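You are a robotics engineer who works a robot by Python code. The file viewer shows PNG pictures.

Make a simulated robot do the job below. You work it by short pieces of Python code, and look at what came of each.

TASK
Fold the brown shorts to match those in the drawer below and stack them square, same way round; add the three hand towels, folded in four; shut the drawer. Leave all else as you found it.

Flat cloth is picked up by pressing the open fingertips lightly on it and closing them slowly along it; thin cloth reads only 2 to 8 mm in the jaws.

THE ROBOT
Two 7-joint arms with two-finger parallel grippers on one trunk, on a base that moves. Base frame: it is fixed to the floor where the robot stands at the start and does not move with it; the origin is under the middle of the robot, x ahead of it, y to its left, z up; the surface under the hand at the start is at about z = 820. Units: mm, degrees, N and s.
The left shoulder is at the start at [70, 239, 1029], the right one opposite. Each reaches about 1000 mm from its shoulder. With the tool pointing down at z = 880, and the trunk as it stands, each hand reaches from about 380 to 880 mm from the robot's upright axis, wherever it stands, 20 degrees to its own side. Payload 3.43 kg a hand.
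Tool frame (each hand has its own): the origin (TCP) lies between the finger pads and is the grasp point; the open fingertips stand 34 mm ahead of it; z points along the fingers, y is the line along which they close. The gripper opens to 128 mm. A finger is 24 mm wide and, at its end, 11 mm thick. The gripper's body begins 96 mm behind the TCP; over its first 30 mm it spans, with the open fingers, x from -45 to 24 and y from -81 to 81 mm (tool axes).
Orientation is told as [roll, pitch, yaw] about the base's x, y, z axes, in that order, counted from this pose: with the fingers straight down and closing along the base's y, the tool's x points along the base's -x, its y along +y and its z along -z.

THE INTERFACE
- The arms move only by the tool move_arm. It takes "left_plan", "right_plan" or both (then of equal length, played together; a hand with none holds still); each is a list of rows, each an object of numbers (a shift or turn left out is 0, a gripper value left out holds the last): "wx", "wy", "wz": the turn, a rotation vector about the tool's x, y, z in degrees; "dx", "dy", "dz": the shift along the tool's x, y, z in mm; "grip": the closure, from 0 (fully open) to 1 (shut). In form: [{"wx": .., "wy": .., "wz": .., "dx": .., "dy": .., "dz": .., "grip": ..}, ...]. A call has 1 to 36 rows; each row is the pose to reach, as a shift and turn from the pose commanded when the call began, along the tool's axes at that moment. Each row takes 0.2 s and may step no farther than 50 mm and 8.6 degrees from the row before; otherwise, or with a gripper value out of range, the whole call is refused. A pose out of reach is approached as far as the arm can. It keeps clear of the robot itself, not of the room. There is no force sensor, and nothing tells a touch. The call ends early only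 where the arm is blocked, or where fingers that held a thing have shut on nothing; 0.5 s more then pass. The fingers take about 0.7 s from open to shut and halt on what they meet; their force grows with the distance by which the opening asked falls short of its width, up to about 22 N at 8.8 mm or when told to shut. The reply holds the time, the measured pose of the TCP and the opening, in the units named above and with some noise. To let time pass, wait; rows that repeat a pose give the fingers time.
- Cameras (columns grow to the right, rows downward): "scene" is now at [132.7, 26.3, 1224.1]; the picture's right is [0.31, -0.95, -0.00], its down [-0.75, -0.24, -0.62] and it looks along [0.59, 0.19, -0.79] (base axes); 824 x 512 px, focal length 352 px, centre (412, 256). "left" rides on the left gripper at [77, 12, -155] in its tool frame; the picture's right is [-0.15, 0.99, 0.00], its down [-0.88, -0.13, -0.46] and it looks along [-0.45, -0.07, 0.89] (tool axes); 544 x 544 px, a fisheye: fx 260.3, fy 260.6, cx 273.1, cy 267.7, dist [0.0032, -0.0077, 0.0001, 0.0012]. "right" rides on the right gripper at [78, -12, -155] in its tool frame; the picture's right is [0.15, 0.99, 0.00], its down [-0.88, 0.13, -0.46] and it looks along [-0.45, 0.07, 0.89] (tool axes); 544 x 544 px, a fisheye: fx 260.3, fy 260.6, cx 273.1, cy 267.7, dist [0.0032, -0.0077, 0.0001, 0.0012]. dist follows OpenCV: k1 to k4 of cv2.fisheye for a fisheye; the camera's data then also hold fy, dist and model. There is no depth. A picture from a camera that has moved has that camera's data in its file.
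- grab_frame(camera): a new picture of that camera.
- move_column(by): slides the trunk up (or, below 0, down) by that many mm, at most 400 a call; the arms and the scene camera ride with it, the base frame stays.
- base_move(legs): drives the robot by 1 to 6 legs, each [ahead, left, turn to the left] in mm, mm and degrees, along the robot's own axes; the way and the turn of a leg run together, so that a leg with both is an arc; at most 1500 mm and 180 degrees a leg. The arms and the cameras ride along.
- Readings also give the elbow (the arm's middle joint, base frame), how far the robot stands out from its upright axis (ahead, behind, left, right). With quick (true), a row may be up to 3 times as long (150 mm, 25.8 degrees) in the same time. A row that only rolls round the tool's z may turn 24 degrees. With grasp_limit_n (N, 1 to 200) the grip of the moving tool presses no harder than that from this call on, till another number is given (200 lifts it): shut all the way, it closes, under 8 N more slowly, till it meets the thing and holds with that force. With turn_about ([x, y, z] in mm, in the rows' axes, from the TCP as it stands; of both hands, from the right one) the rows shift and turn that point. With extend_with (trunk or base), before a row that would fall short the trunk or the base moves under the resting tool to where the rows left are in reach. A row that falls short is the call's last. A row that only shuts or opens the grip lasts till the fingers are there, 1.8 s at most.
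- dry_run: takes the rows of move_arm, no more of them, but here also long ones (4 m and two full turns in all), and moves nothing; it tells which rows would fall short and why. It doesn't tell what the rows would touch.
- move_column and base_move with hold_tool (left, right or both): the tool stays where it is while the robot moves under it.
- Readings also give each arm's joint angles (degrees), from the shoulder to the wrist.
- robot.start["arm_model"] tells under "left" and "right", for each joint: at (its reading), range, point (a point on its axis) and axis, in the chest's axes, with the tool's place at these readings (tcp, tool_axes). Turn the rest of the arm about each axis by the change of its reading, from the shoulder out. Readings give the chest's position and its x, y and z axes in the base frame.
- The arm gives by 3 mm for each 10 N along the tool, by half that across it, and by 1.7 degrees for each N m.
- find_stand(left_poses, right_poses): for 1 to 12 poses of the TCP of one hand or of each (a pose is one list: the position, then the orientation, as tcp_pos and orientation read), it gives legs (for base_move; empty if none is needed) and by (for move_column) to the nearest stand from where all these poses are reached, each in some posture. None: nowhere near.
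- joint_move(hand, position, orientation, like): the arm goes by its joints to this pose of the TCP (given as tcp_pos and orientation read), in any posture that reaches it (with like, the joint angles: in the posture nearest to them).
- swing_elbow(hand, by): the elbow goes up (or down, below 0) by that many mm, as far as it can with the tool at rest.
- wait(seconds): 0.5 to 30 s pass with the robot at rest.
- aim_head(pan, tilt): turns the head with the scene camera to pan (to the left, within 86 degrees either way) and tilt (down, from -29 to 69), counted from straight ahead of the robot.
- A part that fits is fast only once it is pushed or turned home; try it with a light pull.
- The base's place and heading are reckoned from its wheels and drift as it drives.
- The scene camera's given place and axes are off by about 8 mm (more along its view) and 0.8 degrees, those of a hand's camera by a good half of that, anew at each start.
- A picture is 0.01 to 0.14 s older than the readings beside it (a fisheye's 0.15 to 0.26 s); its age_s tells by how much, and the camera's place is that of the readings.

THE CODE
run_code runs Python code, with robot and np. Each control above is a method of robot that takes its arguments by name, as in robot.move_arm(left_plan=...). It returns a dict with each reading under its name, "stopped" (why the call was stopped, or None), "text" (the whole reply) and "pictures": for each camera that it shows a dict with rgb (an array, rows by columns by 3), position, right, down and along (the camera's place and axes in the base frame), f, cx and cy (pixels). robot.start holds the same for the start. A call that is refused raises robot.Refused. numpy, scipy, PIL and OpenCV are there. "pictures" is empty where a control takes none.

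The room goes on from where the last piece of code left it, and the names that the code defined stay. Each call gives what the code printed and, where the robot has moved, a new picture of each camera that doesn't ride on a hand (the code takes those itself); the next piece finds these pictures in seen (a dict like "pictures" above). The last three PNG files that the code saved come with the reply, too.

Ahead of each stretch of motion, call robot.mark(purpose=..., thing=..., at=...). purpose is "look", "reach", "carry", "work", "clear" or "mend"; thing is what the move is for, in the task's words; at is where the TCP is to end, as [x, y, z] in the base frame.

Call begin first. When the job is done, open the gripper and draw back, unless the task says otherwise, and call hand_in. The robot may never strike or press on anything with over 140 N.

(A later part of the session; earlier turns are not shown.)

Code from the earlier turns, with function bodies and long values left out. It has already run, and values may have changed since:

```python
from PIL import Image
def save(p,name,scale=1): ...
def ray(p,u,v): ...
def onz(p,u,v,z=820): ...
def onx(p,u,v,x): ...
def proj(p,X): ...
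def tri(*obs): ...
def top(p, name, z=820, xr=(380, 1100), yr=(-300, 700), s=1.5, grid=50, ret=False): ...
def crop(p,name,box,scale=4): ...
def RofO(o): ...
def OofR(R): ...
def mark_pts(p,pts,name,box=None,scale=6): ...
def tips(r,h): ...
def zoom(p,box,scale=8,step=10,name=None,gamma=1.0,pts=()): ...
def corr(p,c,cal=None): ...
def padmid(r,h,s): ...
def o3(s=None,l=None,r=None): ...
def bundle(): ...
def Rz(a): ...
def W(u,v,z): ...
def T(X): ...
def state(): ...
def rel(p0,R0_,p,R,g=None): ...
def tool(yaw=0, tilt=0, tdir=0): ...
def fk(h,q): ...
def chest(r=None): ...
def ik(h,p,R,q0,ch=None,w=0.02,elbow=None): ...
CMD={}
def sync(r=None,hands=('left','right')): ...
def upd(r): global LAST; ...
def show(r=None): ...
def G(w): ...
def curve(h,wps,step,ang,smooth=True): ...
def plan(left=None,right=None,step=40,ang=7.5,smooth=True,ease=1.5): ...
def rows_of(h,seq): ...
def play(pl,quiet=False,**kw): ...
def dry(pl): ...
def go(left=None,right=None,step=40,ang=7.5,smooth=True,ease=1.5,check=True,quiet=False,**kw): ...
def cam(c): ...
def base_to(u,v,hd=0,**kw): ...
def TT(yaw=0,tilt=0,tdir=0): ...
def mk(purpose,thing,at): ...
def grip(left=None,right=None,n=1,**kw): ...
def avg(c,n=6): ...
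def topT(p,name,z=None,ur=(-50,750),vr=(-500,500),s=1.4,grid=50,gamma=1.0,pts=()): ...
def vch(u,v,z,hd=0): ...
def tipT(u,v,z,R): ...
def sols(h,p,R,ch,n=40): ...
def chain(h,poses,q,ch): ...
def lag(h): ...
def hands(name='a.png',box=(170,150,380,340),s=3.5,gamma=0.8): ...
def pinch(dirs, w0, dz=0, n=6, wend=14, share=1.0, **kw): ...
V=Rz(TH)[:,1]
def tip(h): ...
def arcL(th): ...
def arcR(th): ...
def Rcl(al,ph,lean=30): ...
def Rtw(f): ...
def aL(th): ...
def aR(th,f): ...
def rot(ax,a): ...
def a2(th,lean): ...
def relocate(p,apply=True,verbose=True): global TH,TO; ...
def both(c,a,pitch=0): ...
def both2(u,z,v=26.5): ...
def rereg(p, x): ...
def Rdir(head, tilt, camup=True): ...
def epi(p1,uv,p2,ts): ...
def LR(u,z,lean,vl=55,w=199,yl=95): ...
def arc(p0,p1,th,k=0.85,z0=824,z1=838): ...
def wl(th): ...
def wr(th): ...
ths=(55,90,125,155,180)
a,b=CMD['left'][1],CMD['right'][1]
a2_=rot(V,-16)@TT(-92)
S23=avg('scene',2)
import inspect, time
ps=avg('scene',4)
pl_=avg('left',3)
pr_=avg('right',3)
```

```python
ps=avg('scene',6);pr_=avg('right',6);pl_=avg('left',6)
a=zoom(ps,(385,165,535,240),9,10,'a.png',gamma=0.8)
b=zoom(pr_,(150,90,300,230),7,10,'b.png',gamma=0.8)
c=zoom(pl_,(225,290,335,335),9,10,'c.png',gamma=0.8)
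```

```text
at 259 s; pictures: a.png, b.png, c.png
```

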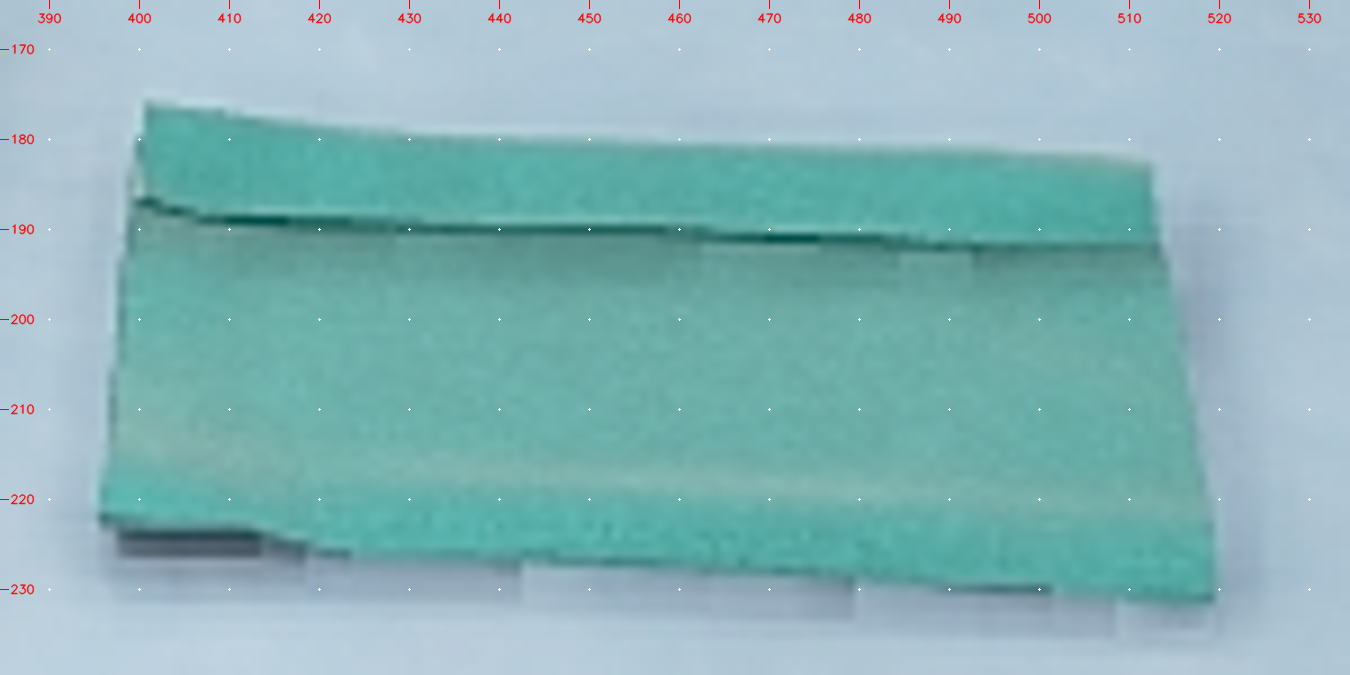

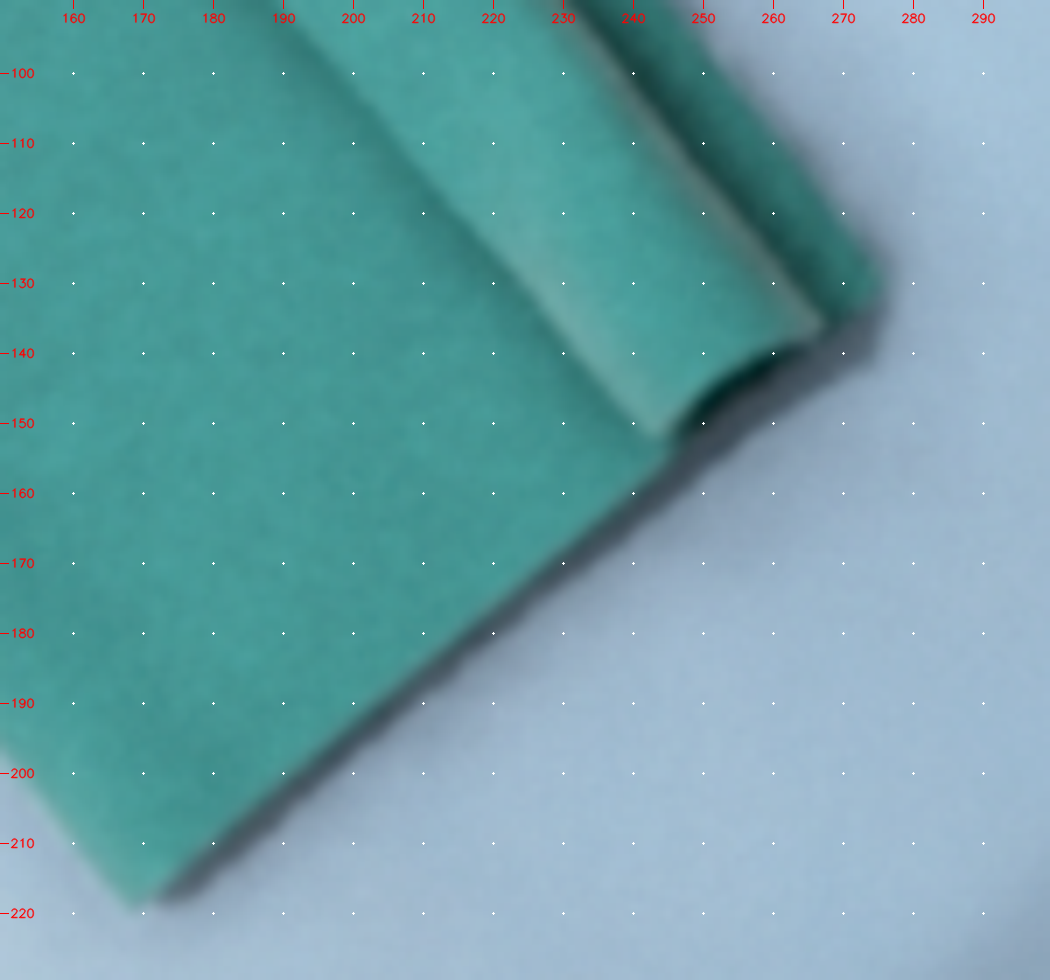

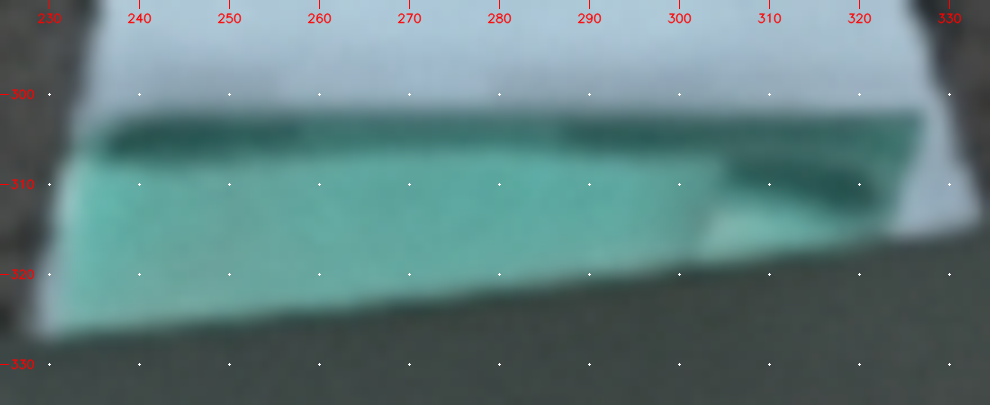

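```python
for nm,s_,r_ in [('free',(513.3,191.3),(243,152.5)),('apex',(512.5,182.7),(267,135.5)),('fold',(519.5,230),(169,219))]:
    X,e=tri((ps,*s_),(pr_,*r_));print(nm,T(X),e)
for nm,s_,r_ in [('freeL',(399.5,186.3),(302.5,312.5)),('apexL',(401,176.3),(322,314))]:
    X,e=tri((ps,*s_),(pl_,*r_));print(nm,T(X),e)
print('bottom far R',T(onz(pr_,277,131,823)),'bottom far L',T(onz(pl_,327,302.5,823)))
for px in [(400,186.5),(420,189),(450,189.6),(480,190.6),(513,191.3)]:
    print(px,T(onz(ps,*px,834)))
for yaw in(-180,-150):
  for tl in (0,10,20):
    R=TT(yaw,tl,0)
    try:
        pl=plan(right=[(tipT(320,-52,870,R),R,0.),(tipT(325,-52,830,R),R,0.),(tipT(440,-60,830,R),R,0.)])
        print(yaw,tl,dry(pl))
    except Exception as e: print(yaw,tl,e)
```

```text
free [ 338.  -191.7  835. ] [1.9, 1.9]
apex [ 369.1 -195.1  835.8] [1.7, 1.7]
fold [ 222.5 -185.8  823.3] [1.3, 1.3]
freeL [346.   80.8 843.6] [1.6, 1.6]
apexL [378.8  78.  846.9] [2.1, 2.1]
bottom far R [ 381.7 -199.6  823. ] bottom far L [393.9  84.9 823. ]
(400, 186.5) [359.2  79.4 834. ]
(420, 189) [349.7  31.3 834. ]
(450, 189.6) [347.1 -40.4 834. ]
(480, 190.6) [ 343.  -111.6  834. ]
(513, 191.3) [ 340.1 -189.7  834. ]
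DRY: right hand would fall short: row 12, 13, 14 (row 12: the arm is stretched; short by 11.0 mm and 0.0 degrees; no clear posture reaches the last pose from here; it does with the base 200.0 mm ahead and 0.0 to the left; with extend_with the robot looks for a place from which the rows are in reach)
-180 0 False
DRY: right hand would fall short: row 13, 14 (row 13: the arm is stretched; short by 3.0 mm and 0.0 degrees; no clear posture reaches the last pose from here; it does with the base 100.0 mm ahead and 0.0 to the left; it does with the tool turned by [23.0, -19.0, 4.0] degrees about the base axes; with extend_with the robot looks for a place from which the rows are in reach)
-180 10 False
-180 20 True
DRY: right hand would fall short: row 12, 13, 14 (row 12: the arm is stretched; short by 11.0 mm and 0.0 degrees; no clear posture reaches the last pose from here; it does with the base 200.0 mm ahead and 0.0 to the left; with extend_with the robot looks for a place from which the rows are in reach)
-150 0 False
DRY: right hand would fall short: row 13, 14 (row 13: the arm is stretched; short by 3.0 mm and 0.0 degrees; no clear posture reaches the last pose from here; it does with the base 100.0 mm ahead and 0.0 to the left; it does with the tool turned by [17.0, -25.0, 3.0] degrees about the base axes; with extend_with the robot looks for a place from which the rows are in reach)
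-150 10 False
-150 20 True
at 259 s; pictures: scene
```

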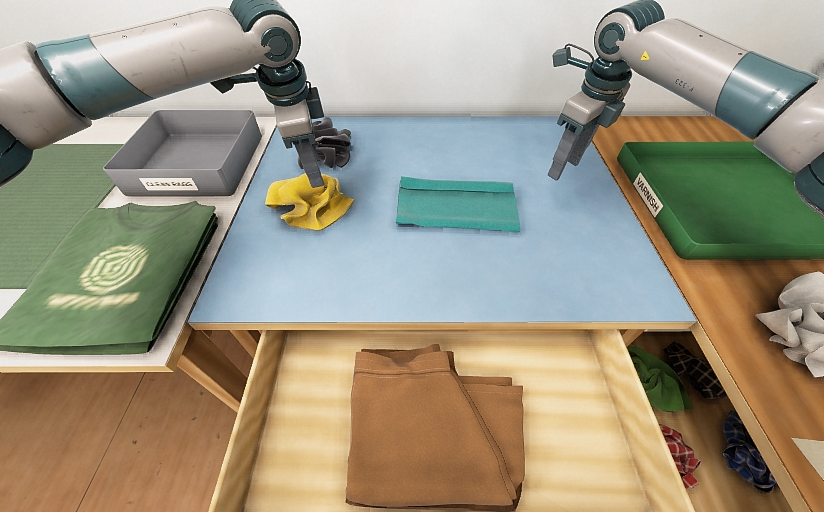

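```python
R0_=TT(-182,4,0);R1_=TT(-182,9,0);R2_=TT(-182,14,0)
way=[(tipT(305,-75,880,R0_),R0_,0.),(tipT(312,-52,836,R0_),R0_,0.)]
sw=[(tipT(325,-53,832,R0_),R0_,0.),(tipT(380,-55,833,R1_),R1_,0.),(tipT(412,-56,834,R2_),R2_,0.),(tipT(425,-57,850,R2_),R2_,0.),(tipT(415,-57,905,R2_),R2_,0.)]
print(dry(plan(right=way+sw)))
mk('mend','teal hand towel',sw[2][0])
go(right=way,quiet=True)
print(lag('right'))
go(right=sw,step=18)
pr_=avg('right',3);ps=avg('scene',3)
zoom(pr_,(80,60,470,380),3,0,'a.png',gamma=0.8);zoom(ps,(365,140,555,250),7,10,'b.png',gamma=0.8)
```

```text
True
[ 0.8 -0.5  0.6]
left T [250.3 242.1 989.6] o [ 11.6  -2.9 -75.2] w 55.9 q [ 93.  34. -88.  92.  82. -87. -18.] elbowT [ -13.  506. 1202.]
right T [407.5 -56.5 938.7] o [  -0.5   13.9 -182.1] w 127.9 q [  87.    7.  -81.   40. -106.   81.   35.] elbowT [  43. -210. 1161.]
t 265.8 baseT [-459.7   52.9] -0.3 chest z 1181.3 stopped None
at 266 s; pictures: scene, a.png, b.png
```

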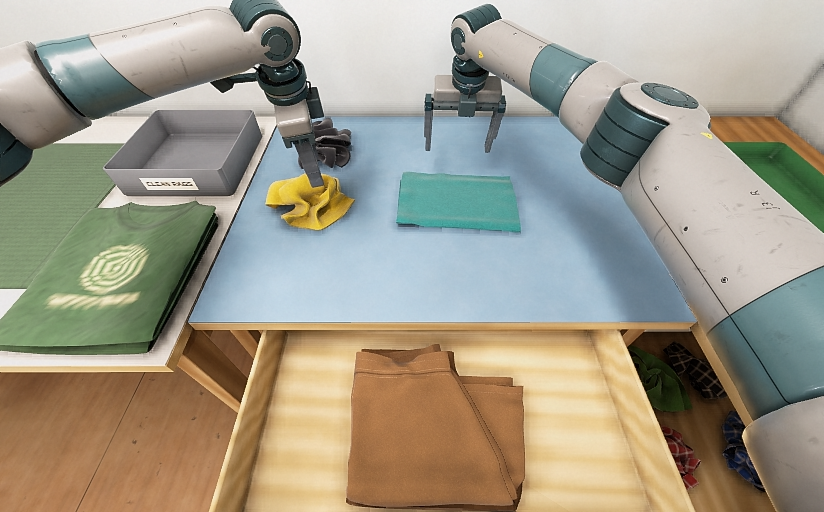

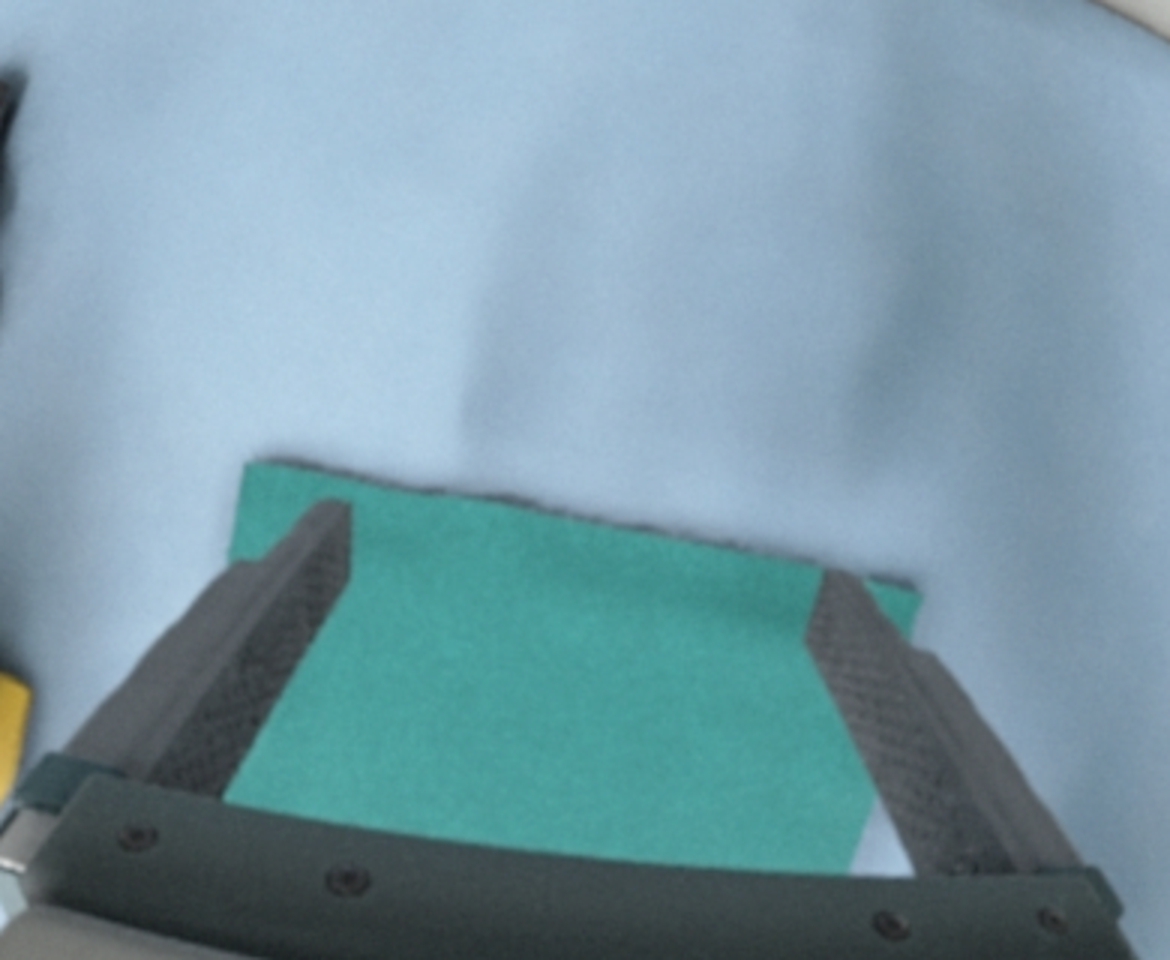

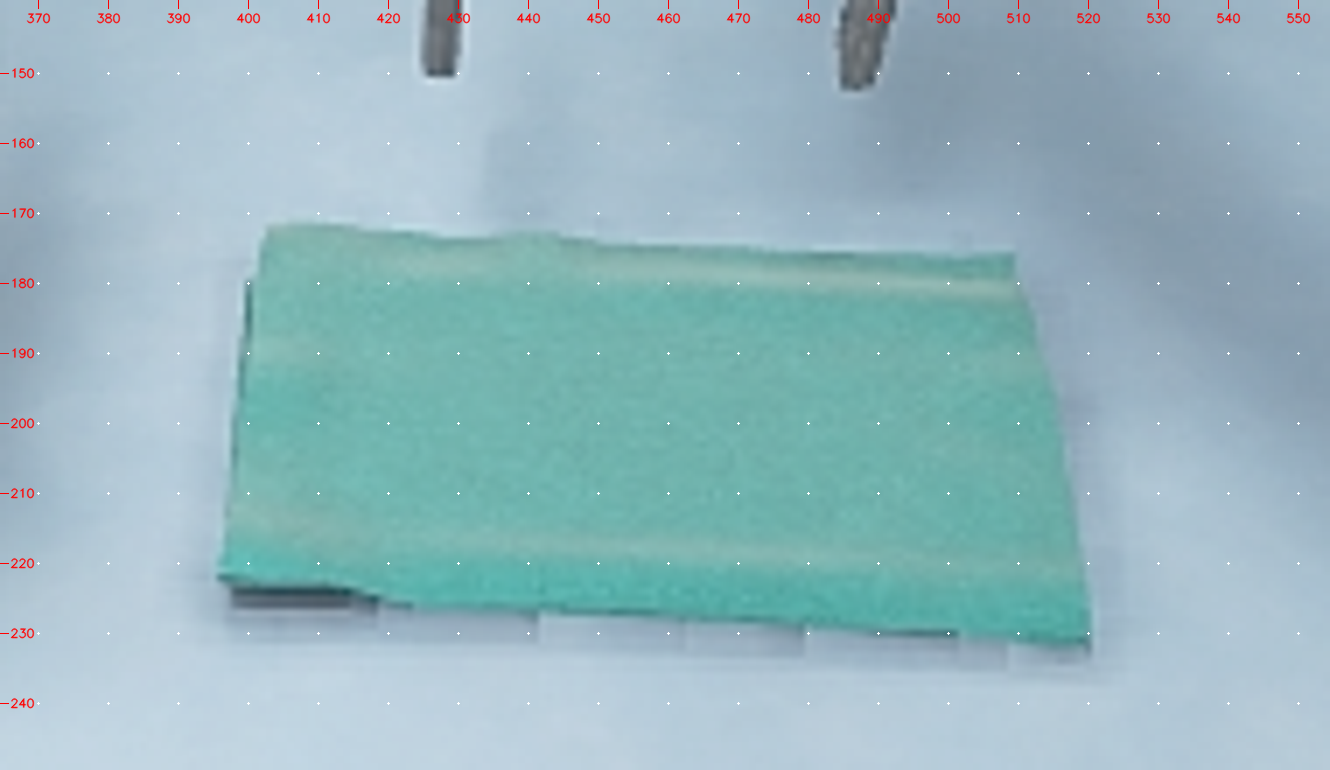

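```python
for nm,s_,r_ in [('farL',(402.7,171.8),(80+247/3,60+462/3)),('farR',(509.6,175.8),(80+921/3,60+592/3))]:
    X,e=tri((ps,*s_),(pr_,*r_));print(nm,T(X),e, T(onz(ps,*s_,824)),T(onz(pr_,*r_,824)))
print('botL',T(onz(ps,400,179.5,823)))
pl_=avg('left',6)
c=zoom(pl_,(225,290,345,335),9,10,'c.png',gamma=0.8)
topT(ps,'t.png',z=825,ur=(180,470),vr=(-240,140),s=3,gamma=0.8)
```

```text
farL [432.1  73.7 821.7] [1.6, 1.6] [430.2  75.1 824. ] [431.9  71.1 824. ]
farR [ 409.4 -195.3  826.8] [0.6, 0.6] [ 412.7 -195.8  824. ] [ 409.  -197.5  824. ]
botL [400.1  81.4 823. ]
at 266 s; pictures: c.png, t.png
```

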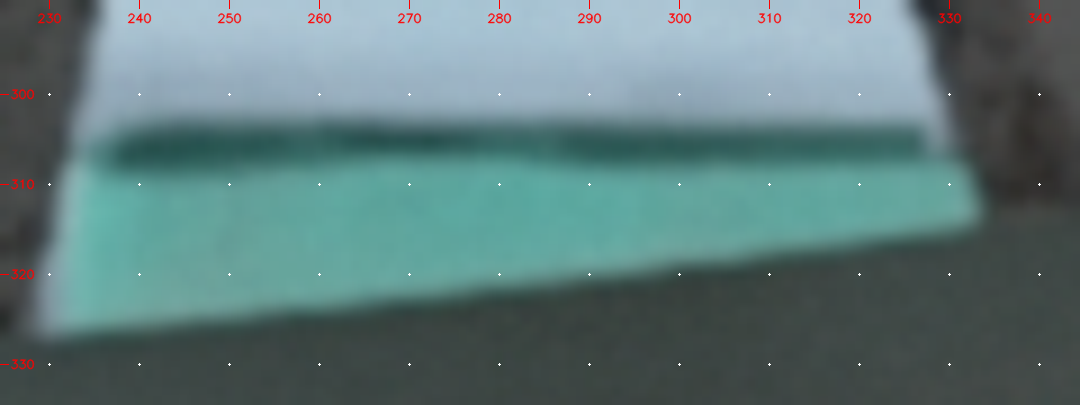

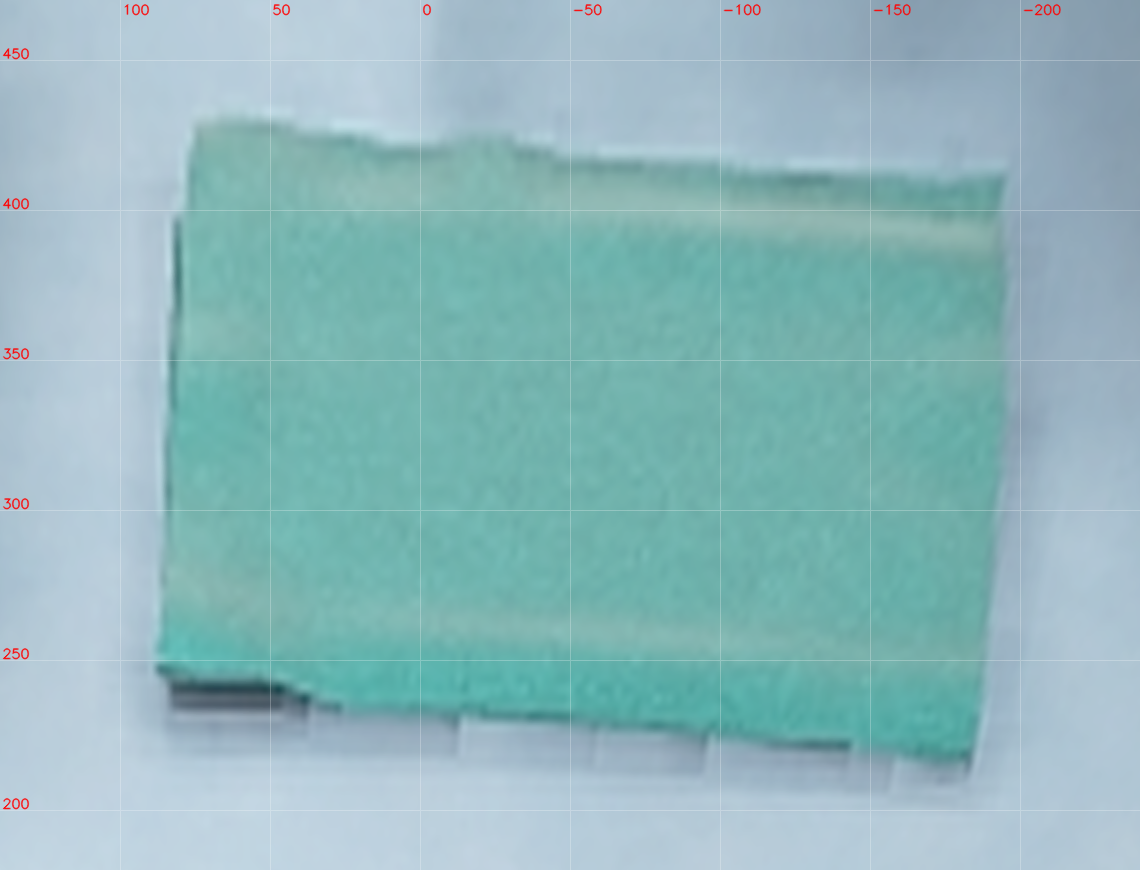

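```python
Rq=TT(-182.6,17,0)
zc=821.2+12*np.sin(np.radians(17))
way=[(tipT(444,-59,870,Rq),Rq,0.),(tipT(446,-59,zc,Rq),Rq,0.)]
sw=[(tipT(403,-57,zc,Rq),Rq,0.)]
print(dry(plan(right=way+sw)))
mk('mend','teal hand towel',sw[0][0])
go(right=way,quiet=True,step=25)
print(lag('right'))
go(right=sw,step=8,quiet=True)
print(lag('right'))
pr_=avg('right',3);ps=avg('scene',3)
zoom(pr_,(40,60,510,380),2.6,0,'a.png',gamma=0.8);topT(ps,'t.png',z=825,ur=(180,470),vr=(-240,140),s=3,gamma=0.8)
```

```text
True
[3.7 1.2 0.3]
[-0.1 -0.2  0.2]
at 270 s; pictures: scene, a.png, t.png
```

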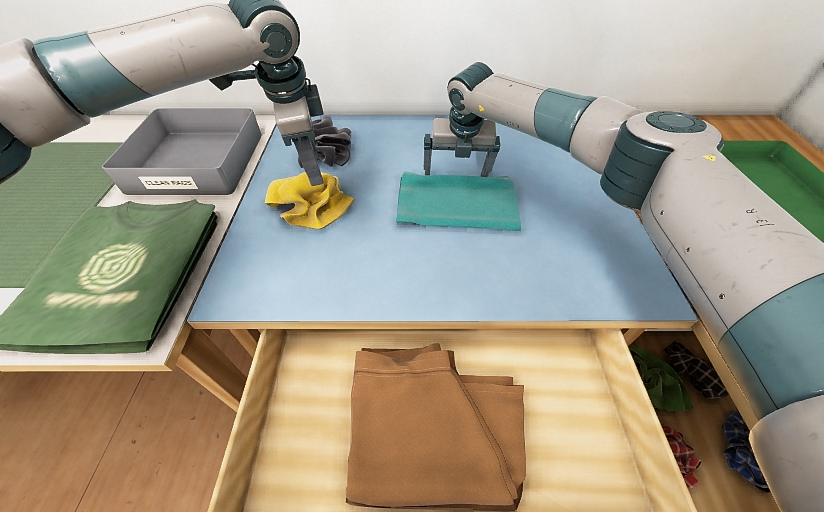

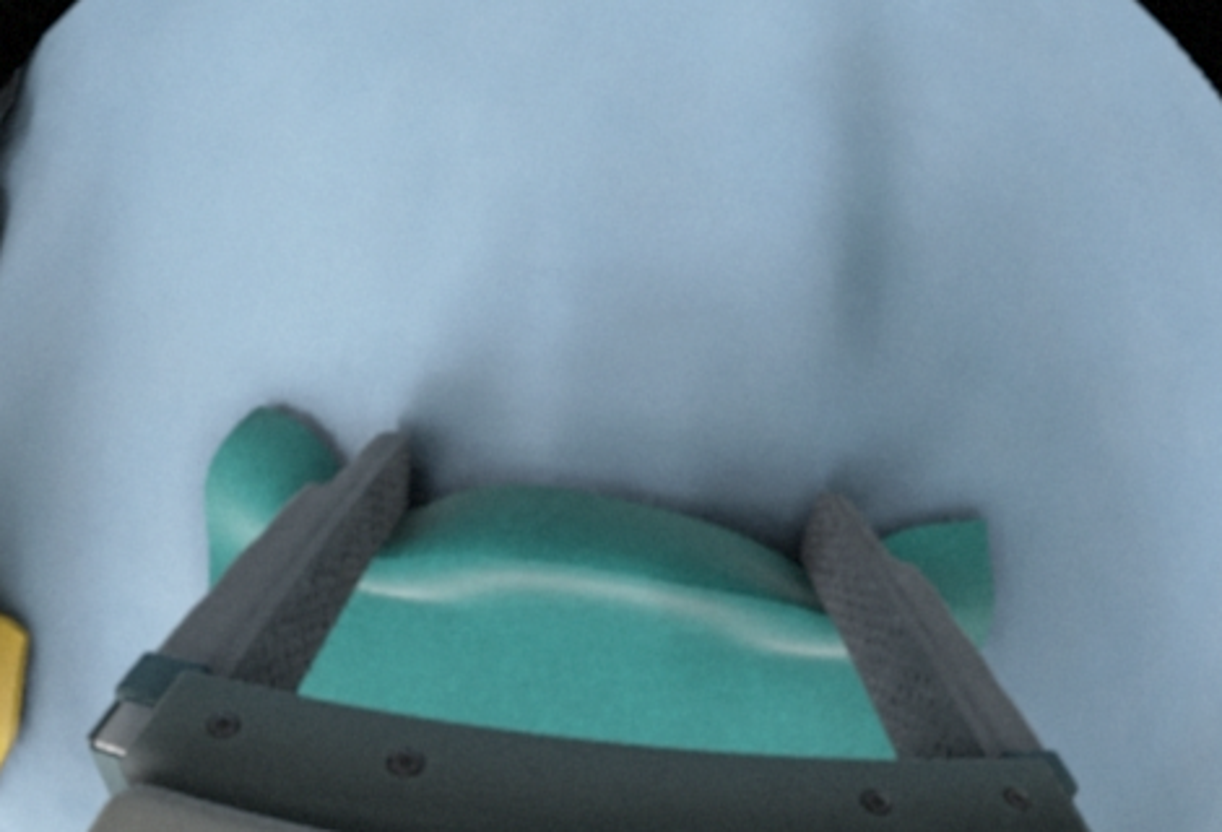

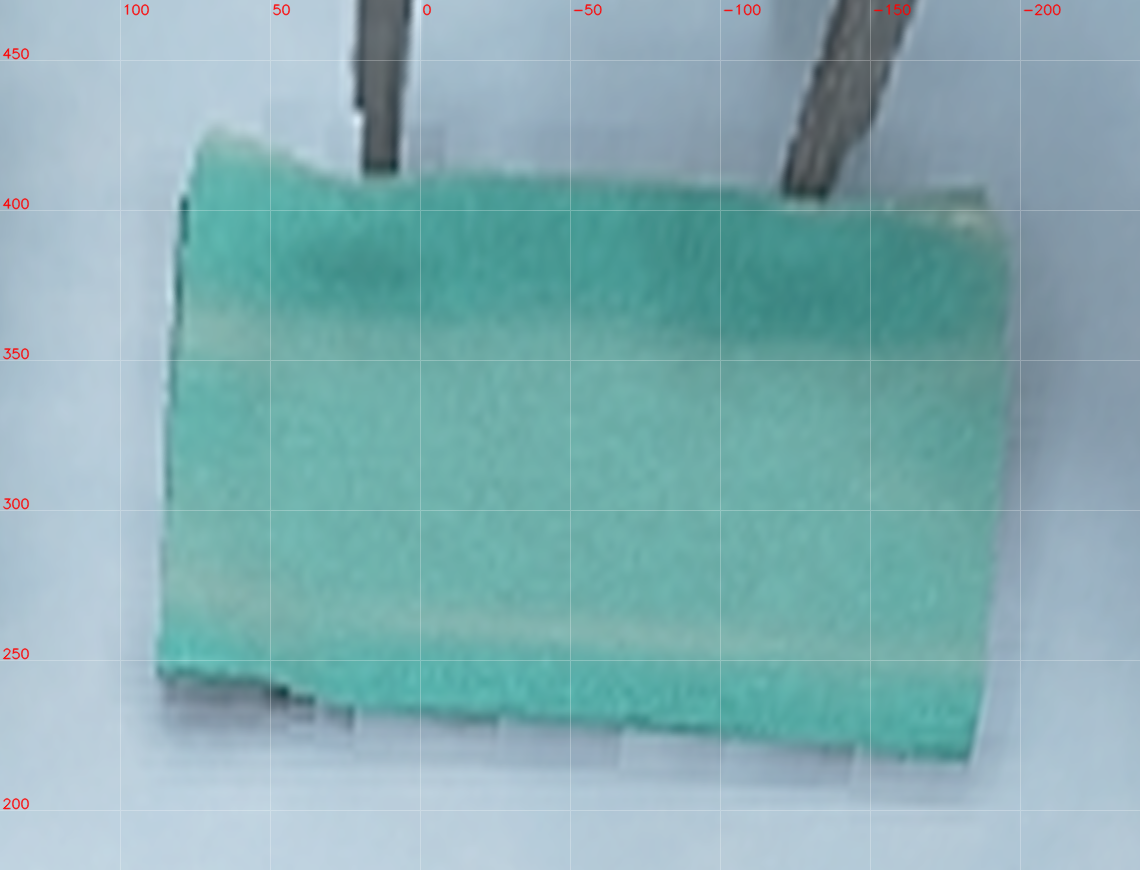

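```python
Rl=TT(-50,38,-50)
dzc=12*np.sin(np.radians(38));off=12*np.cos(np.radians(38))*np.array([np.cos(np.radians(-50)),np.sin(np.radians(-50))])
def lp(u,v,z): return tipT(u+off[0],v+off[1],z+dzc,Rl)
way=[(lp(262,20,885),Rl,G(14)),(lp(264,-42,850),Rl,G(14)),(lp(264,-45,829.8),Rl,G(14))]
sw=[(lp(234,-43,829.8),Rl,G(14))]
print(dry(plan(left=way+sw)))
mk('mend','teal hand towel',sw[0][0])
go(left=way,quiet=True,step=35)
print(lag('left'))
go(left=sw,step=7,quiet=True)
print(lag('left'))
pr_=avg('right',3);ps=avg('scene',3);pl_=avg('left',3)
zoom(pr_,(40,60,510,380),2.6,0,'a.png',gamma=0.8);topT(ps,'t.png',z=825,ur=(180,470),vr=(-240,140),s=3,gamma=0.8);zoom(pl_,(40,60,510,380),2.6,0,'b.png',gamma=0.8)
```

```text
True
[0.1 0.8 0. ]
[ 1.   0.5 -0.2]
at 275 s; pictures: scene, a.png, t.png, b.png
```

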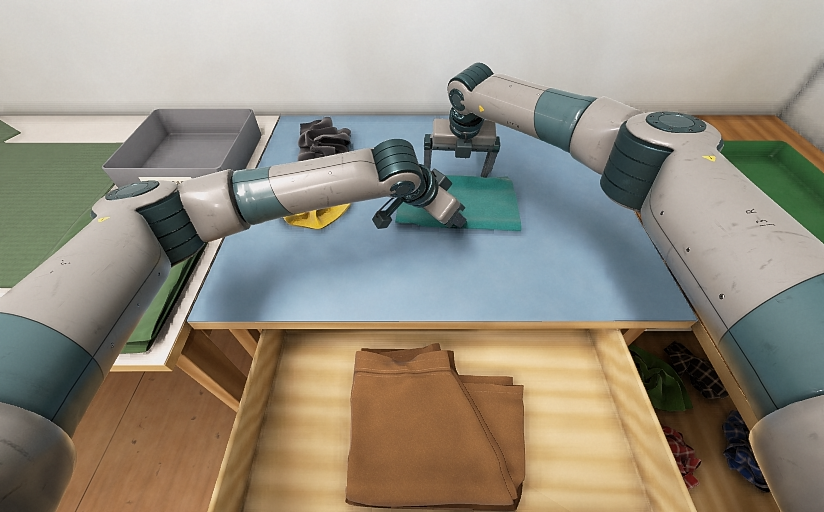

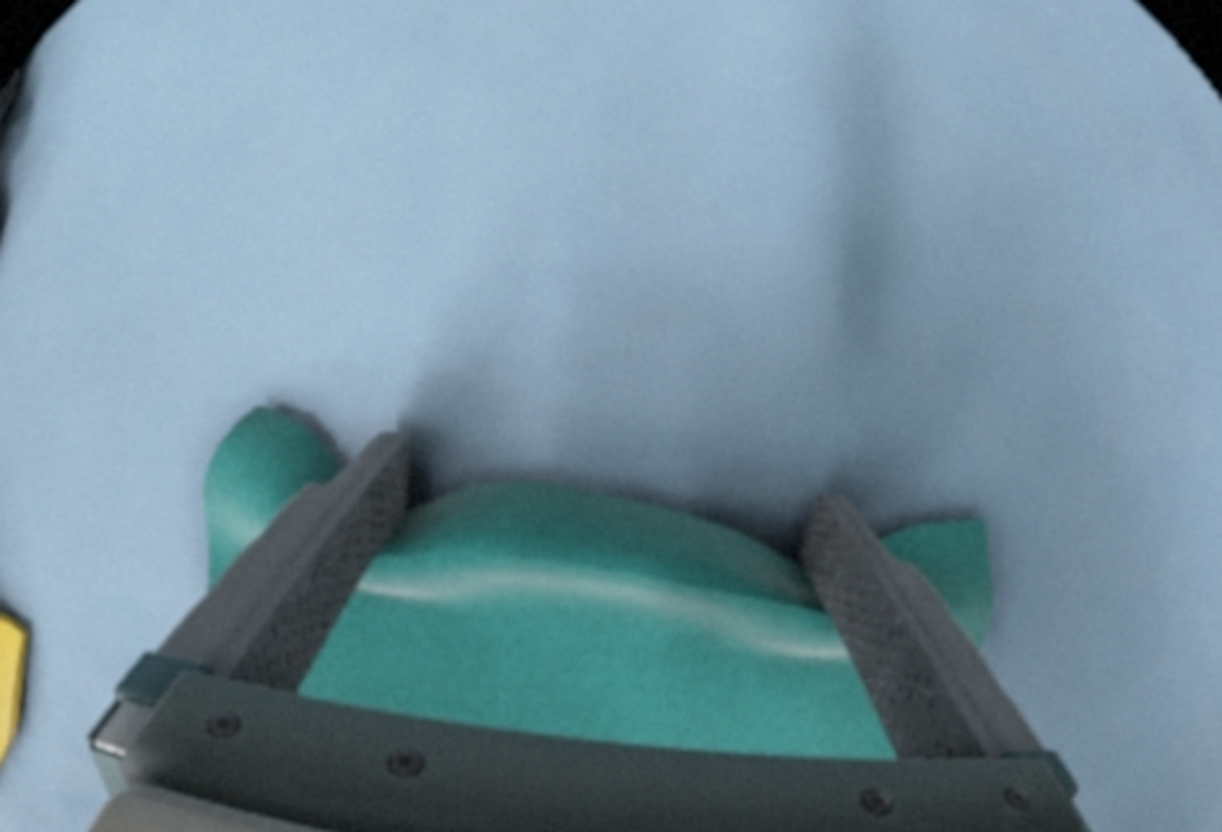

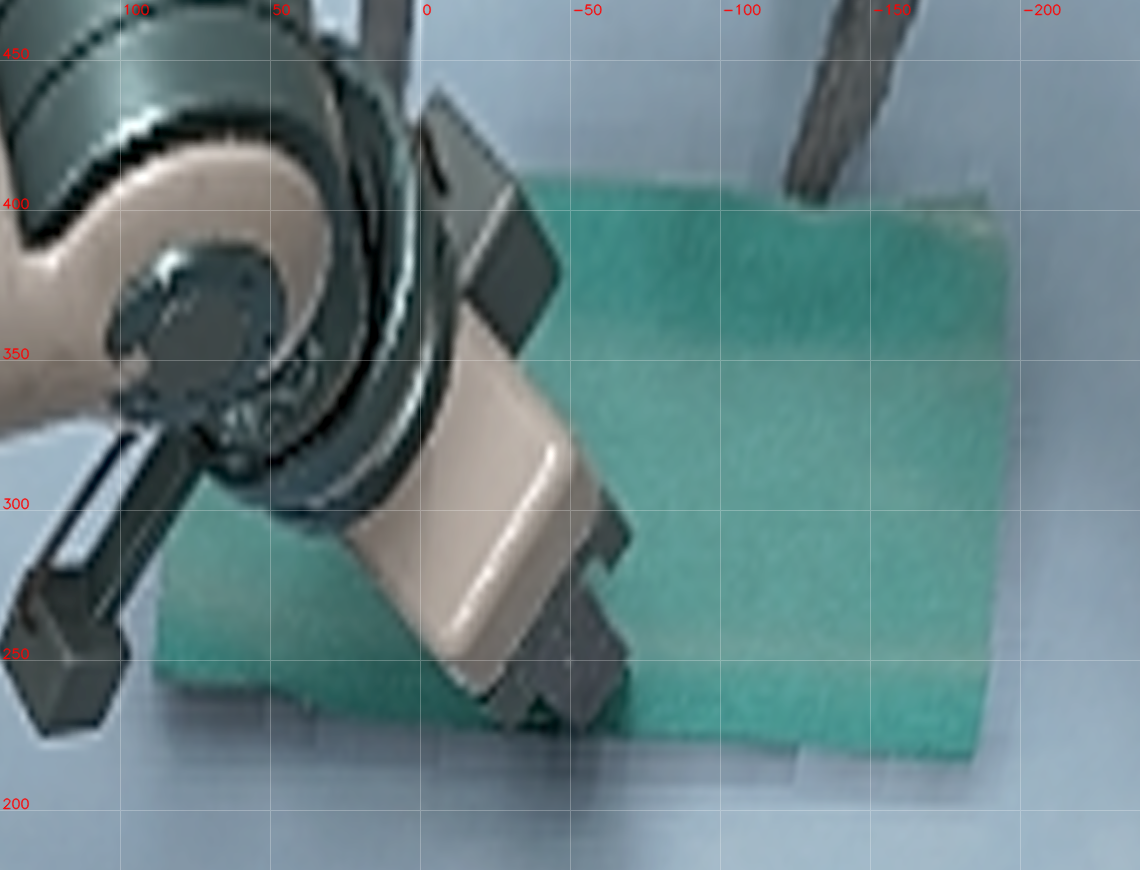

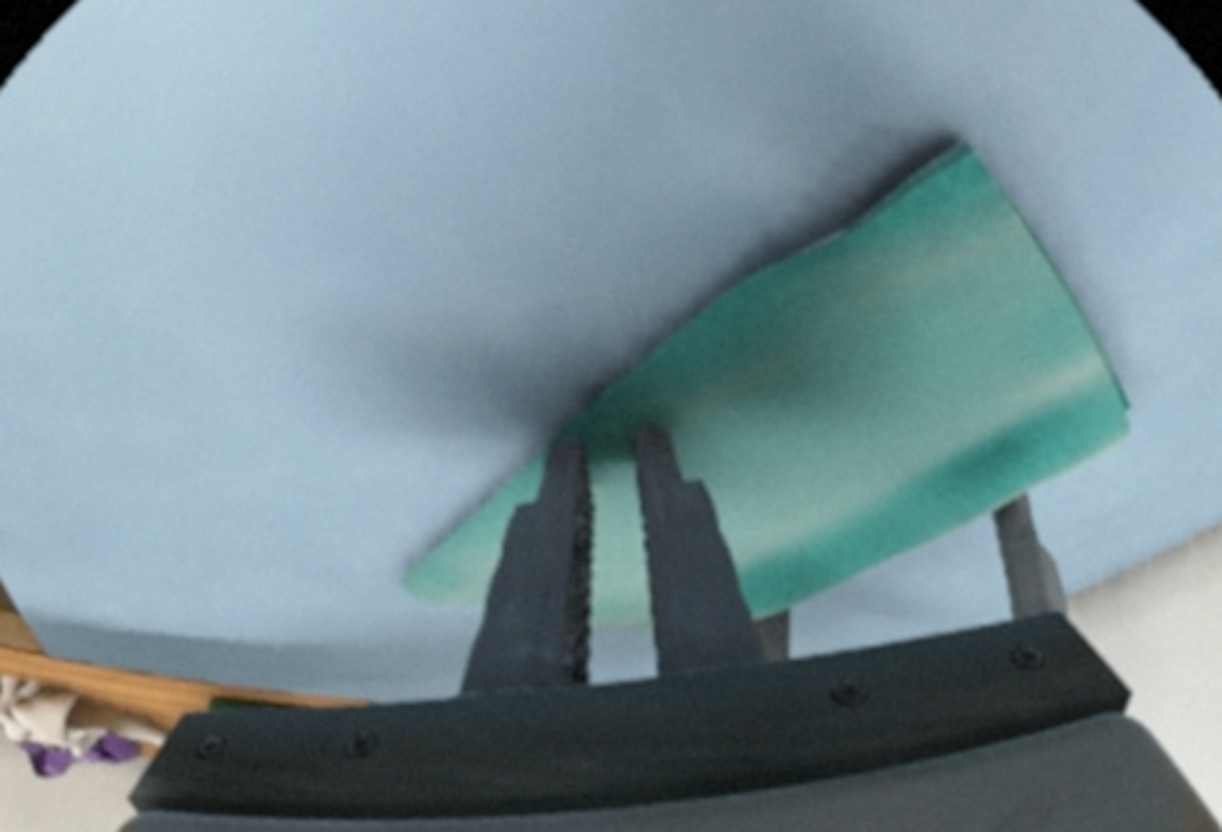

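```python
way=[(lp(245,-45,842),Rl,G(14)),(lp(282,-48,840),Rl,G(14)),(lp(286,-48,826.5),Rl,G(14))]
mk('mend','teal hand towel',lp(258,-46,826.5))
go(left=way,quiet=True,step=25)
print(lag('left'))
go(left=[(lp(272,-47,826.5),Rl,G(14))],step=7,quiet=True,ease=0.5)
print(lag('left'))
pr_=avg('right',3);ps=avg('scene',3);pl_=avg('left',3)
zoom(pr_,(40,60,510,380),2.6,0,'a.png',gamma=0.8);topT(ps,'t.png',z=825,ur=(180,470),vr=(-240,140),s=3,gamma=0.8);zoom(pl_,(40,60,510,380),2.6,0,'b.png',gamma=0.8)
```

```text
[0.3 0.1 0.5]
[ 1.2  0.4 -0.1]
at 278 s; pictures: scene, a.png, t.png, b.png
```

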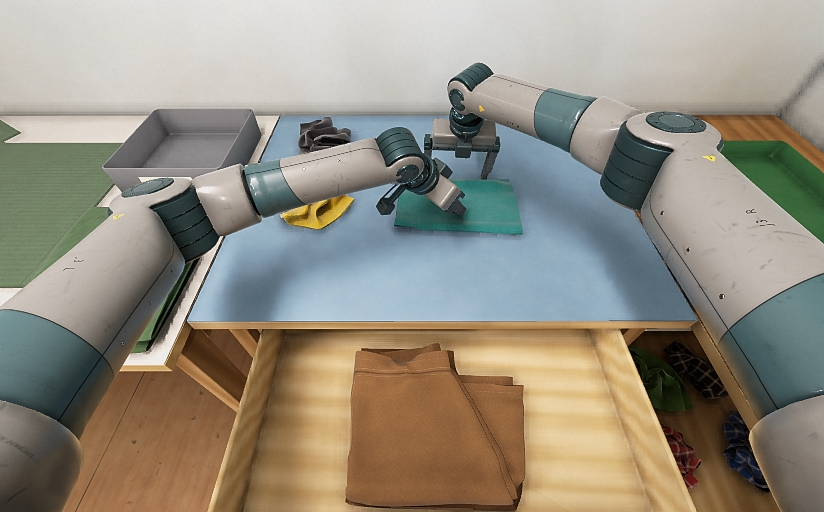

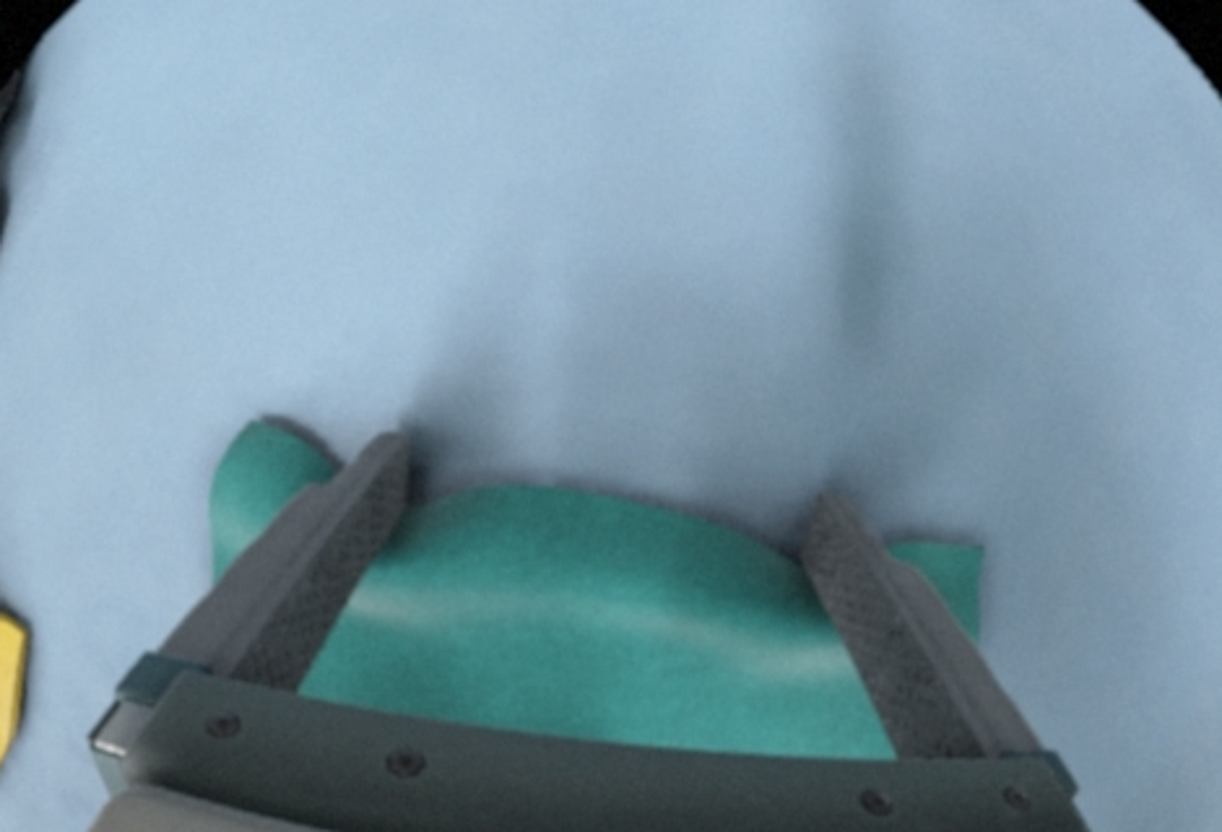

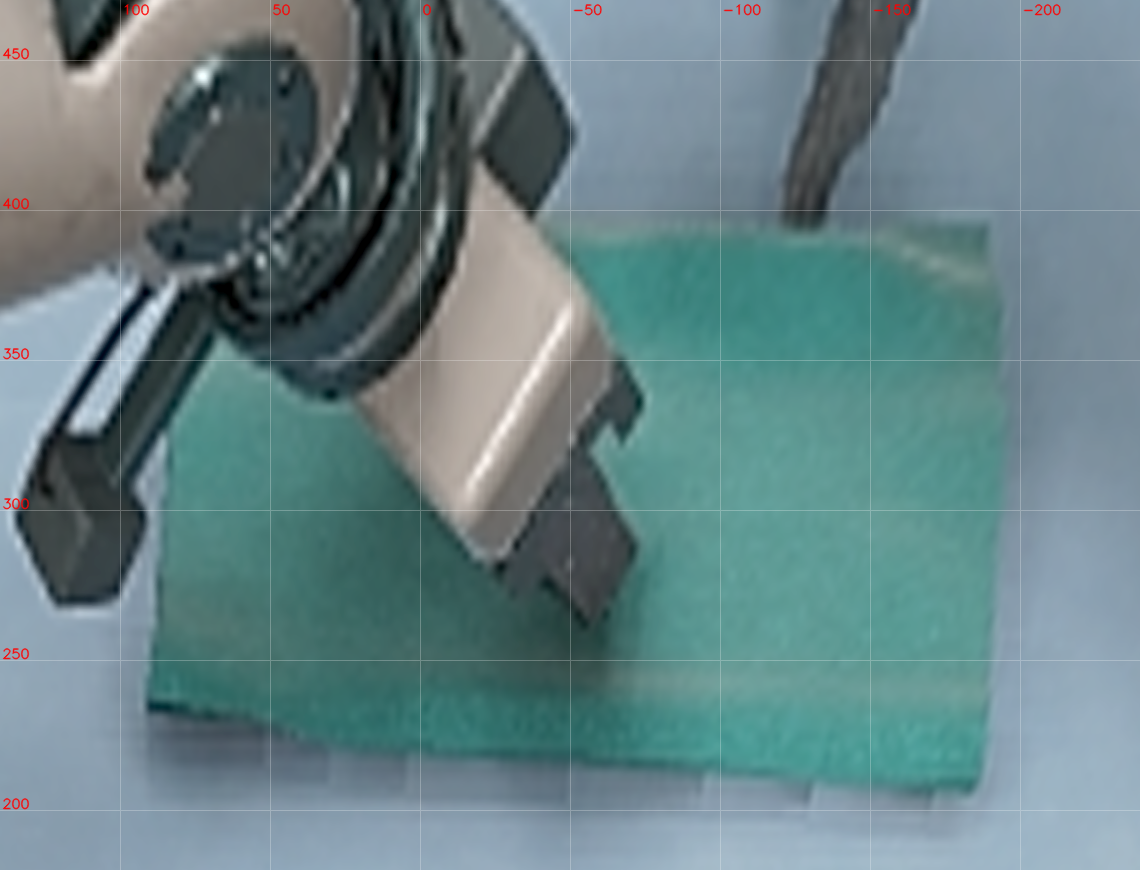

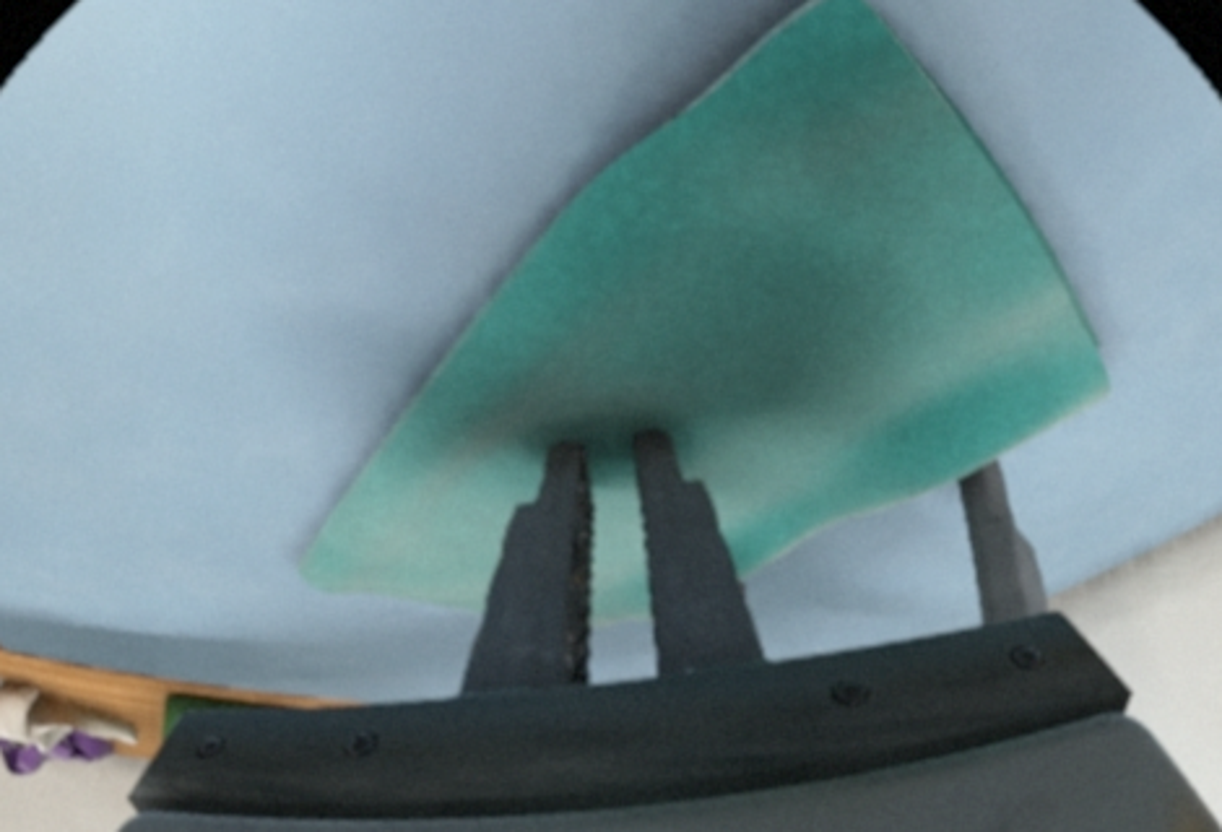

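```python
dzq=12*np.sin(np.radians(17));duq=12*np.cos(np.radians(17))
def rp(u,z): return tipT(u+duq,-56,z+dzq,Rq)
mk('mend','teal hand towel',rp(368,824))
go(right=[(rp(381,821.5),Rq,0.),(rp(377,830),Rq,0.),(rp(369,830),Rq,0.),(rp(368,824),Rq,0.)],step=8,quiet=True,ease=1)
print(lag('right'))
pr0=avg('right',3)
mk('mend','teal hand towel',lp(248,-46,826.5))
go(left=[(lp(250,-46,826.3),Rl,G(14))],step=7,quiet=True,ease=0.8)
print(lag('left'),lag('right'))
pr_=avg('right',3);ps=avg('scene',3);pl_=avg('left',3)
Image.fromarray(np.vstack([zoom(pr0,(90,170,460,340),3,0,gamma=0.8),zoom(pr_,(90,170,460,340),3,0,gamma=0.8)])).save('a.png');topT(ps,'t.png',z=825,ur=(160,450),vr=(-240,140),s=3,gamma=0.8);zoom(pl_,(40,20,540,340),2.4,0,'b.png',gamma=0.8)
```

```text
[ 0.6  0.  -0. ]
[1.  0.2 0.1] [0.8 0.3 0.1]
at 282 s; pictures: scene, a.png, t.png, b.png
```

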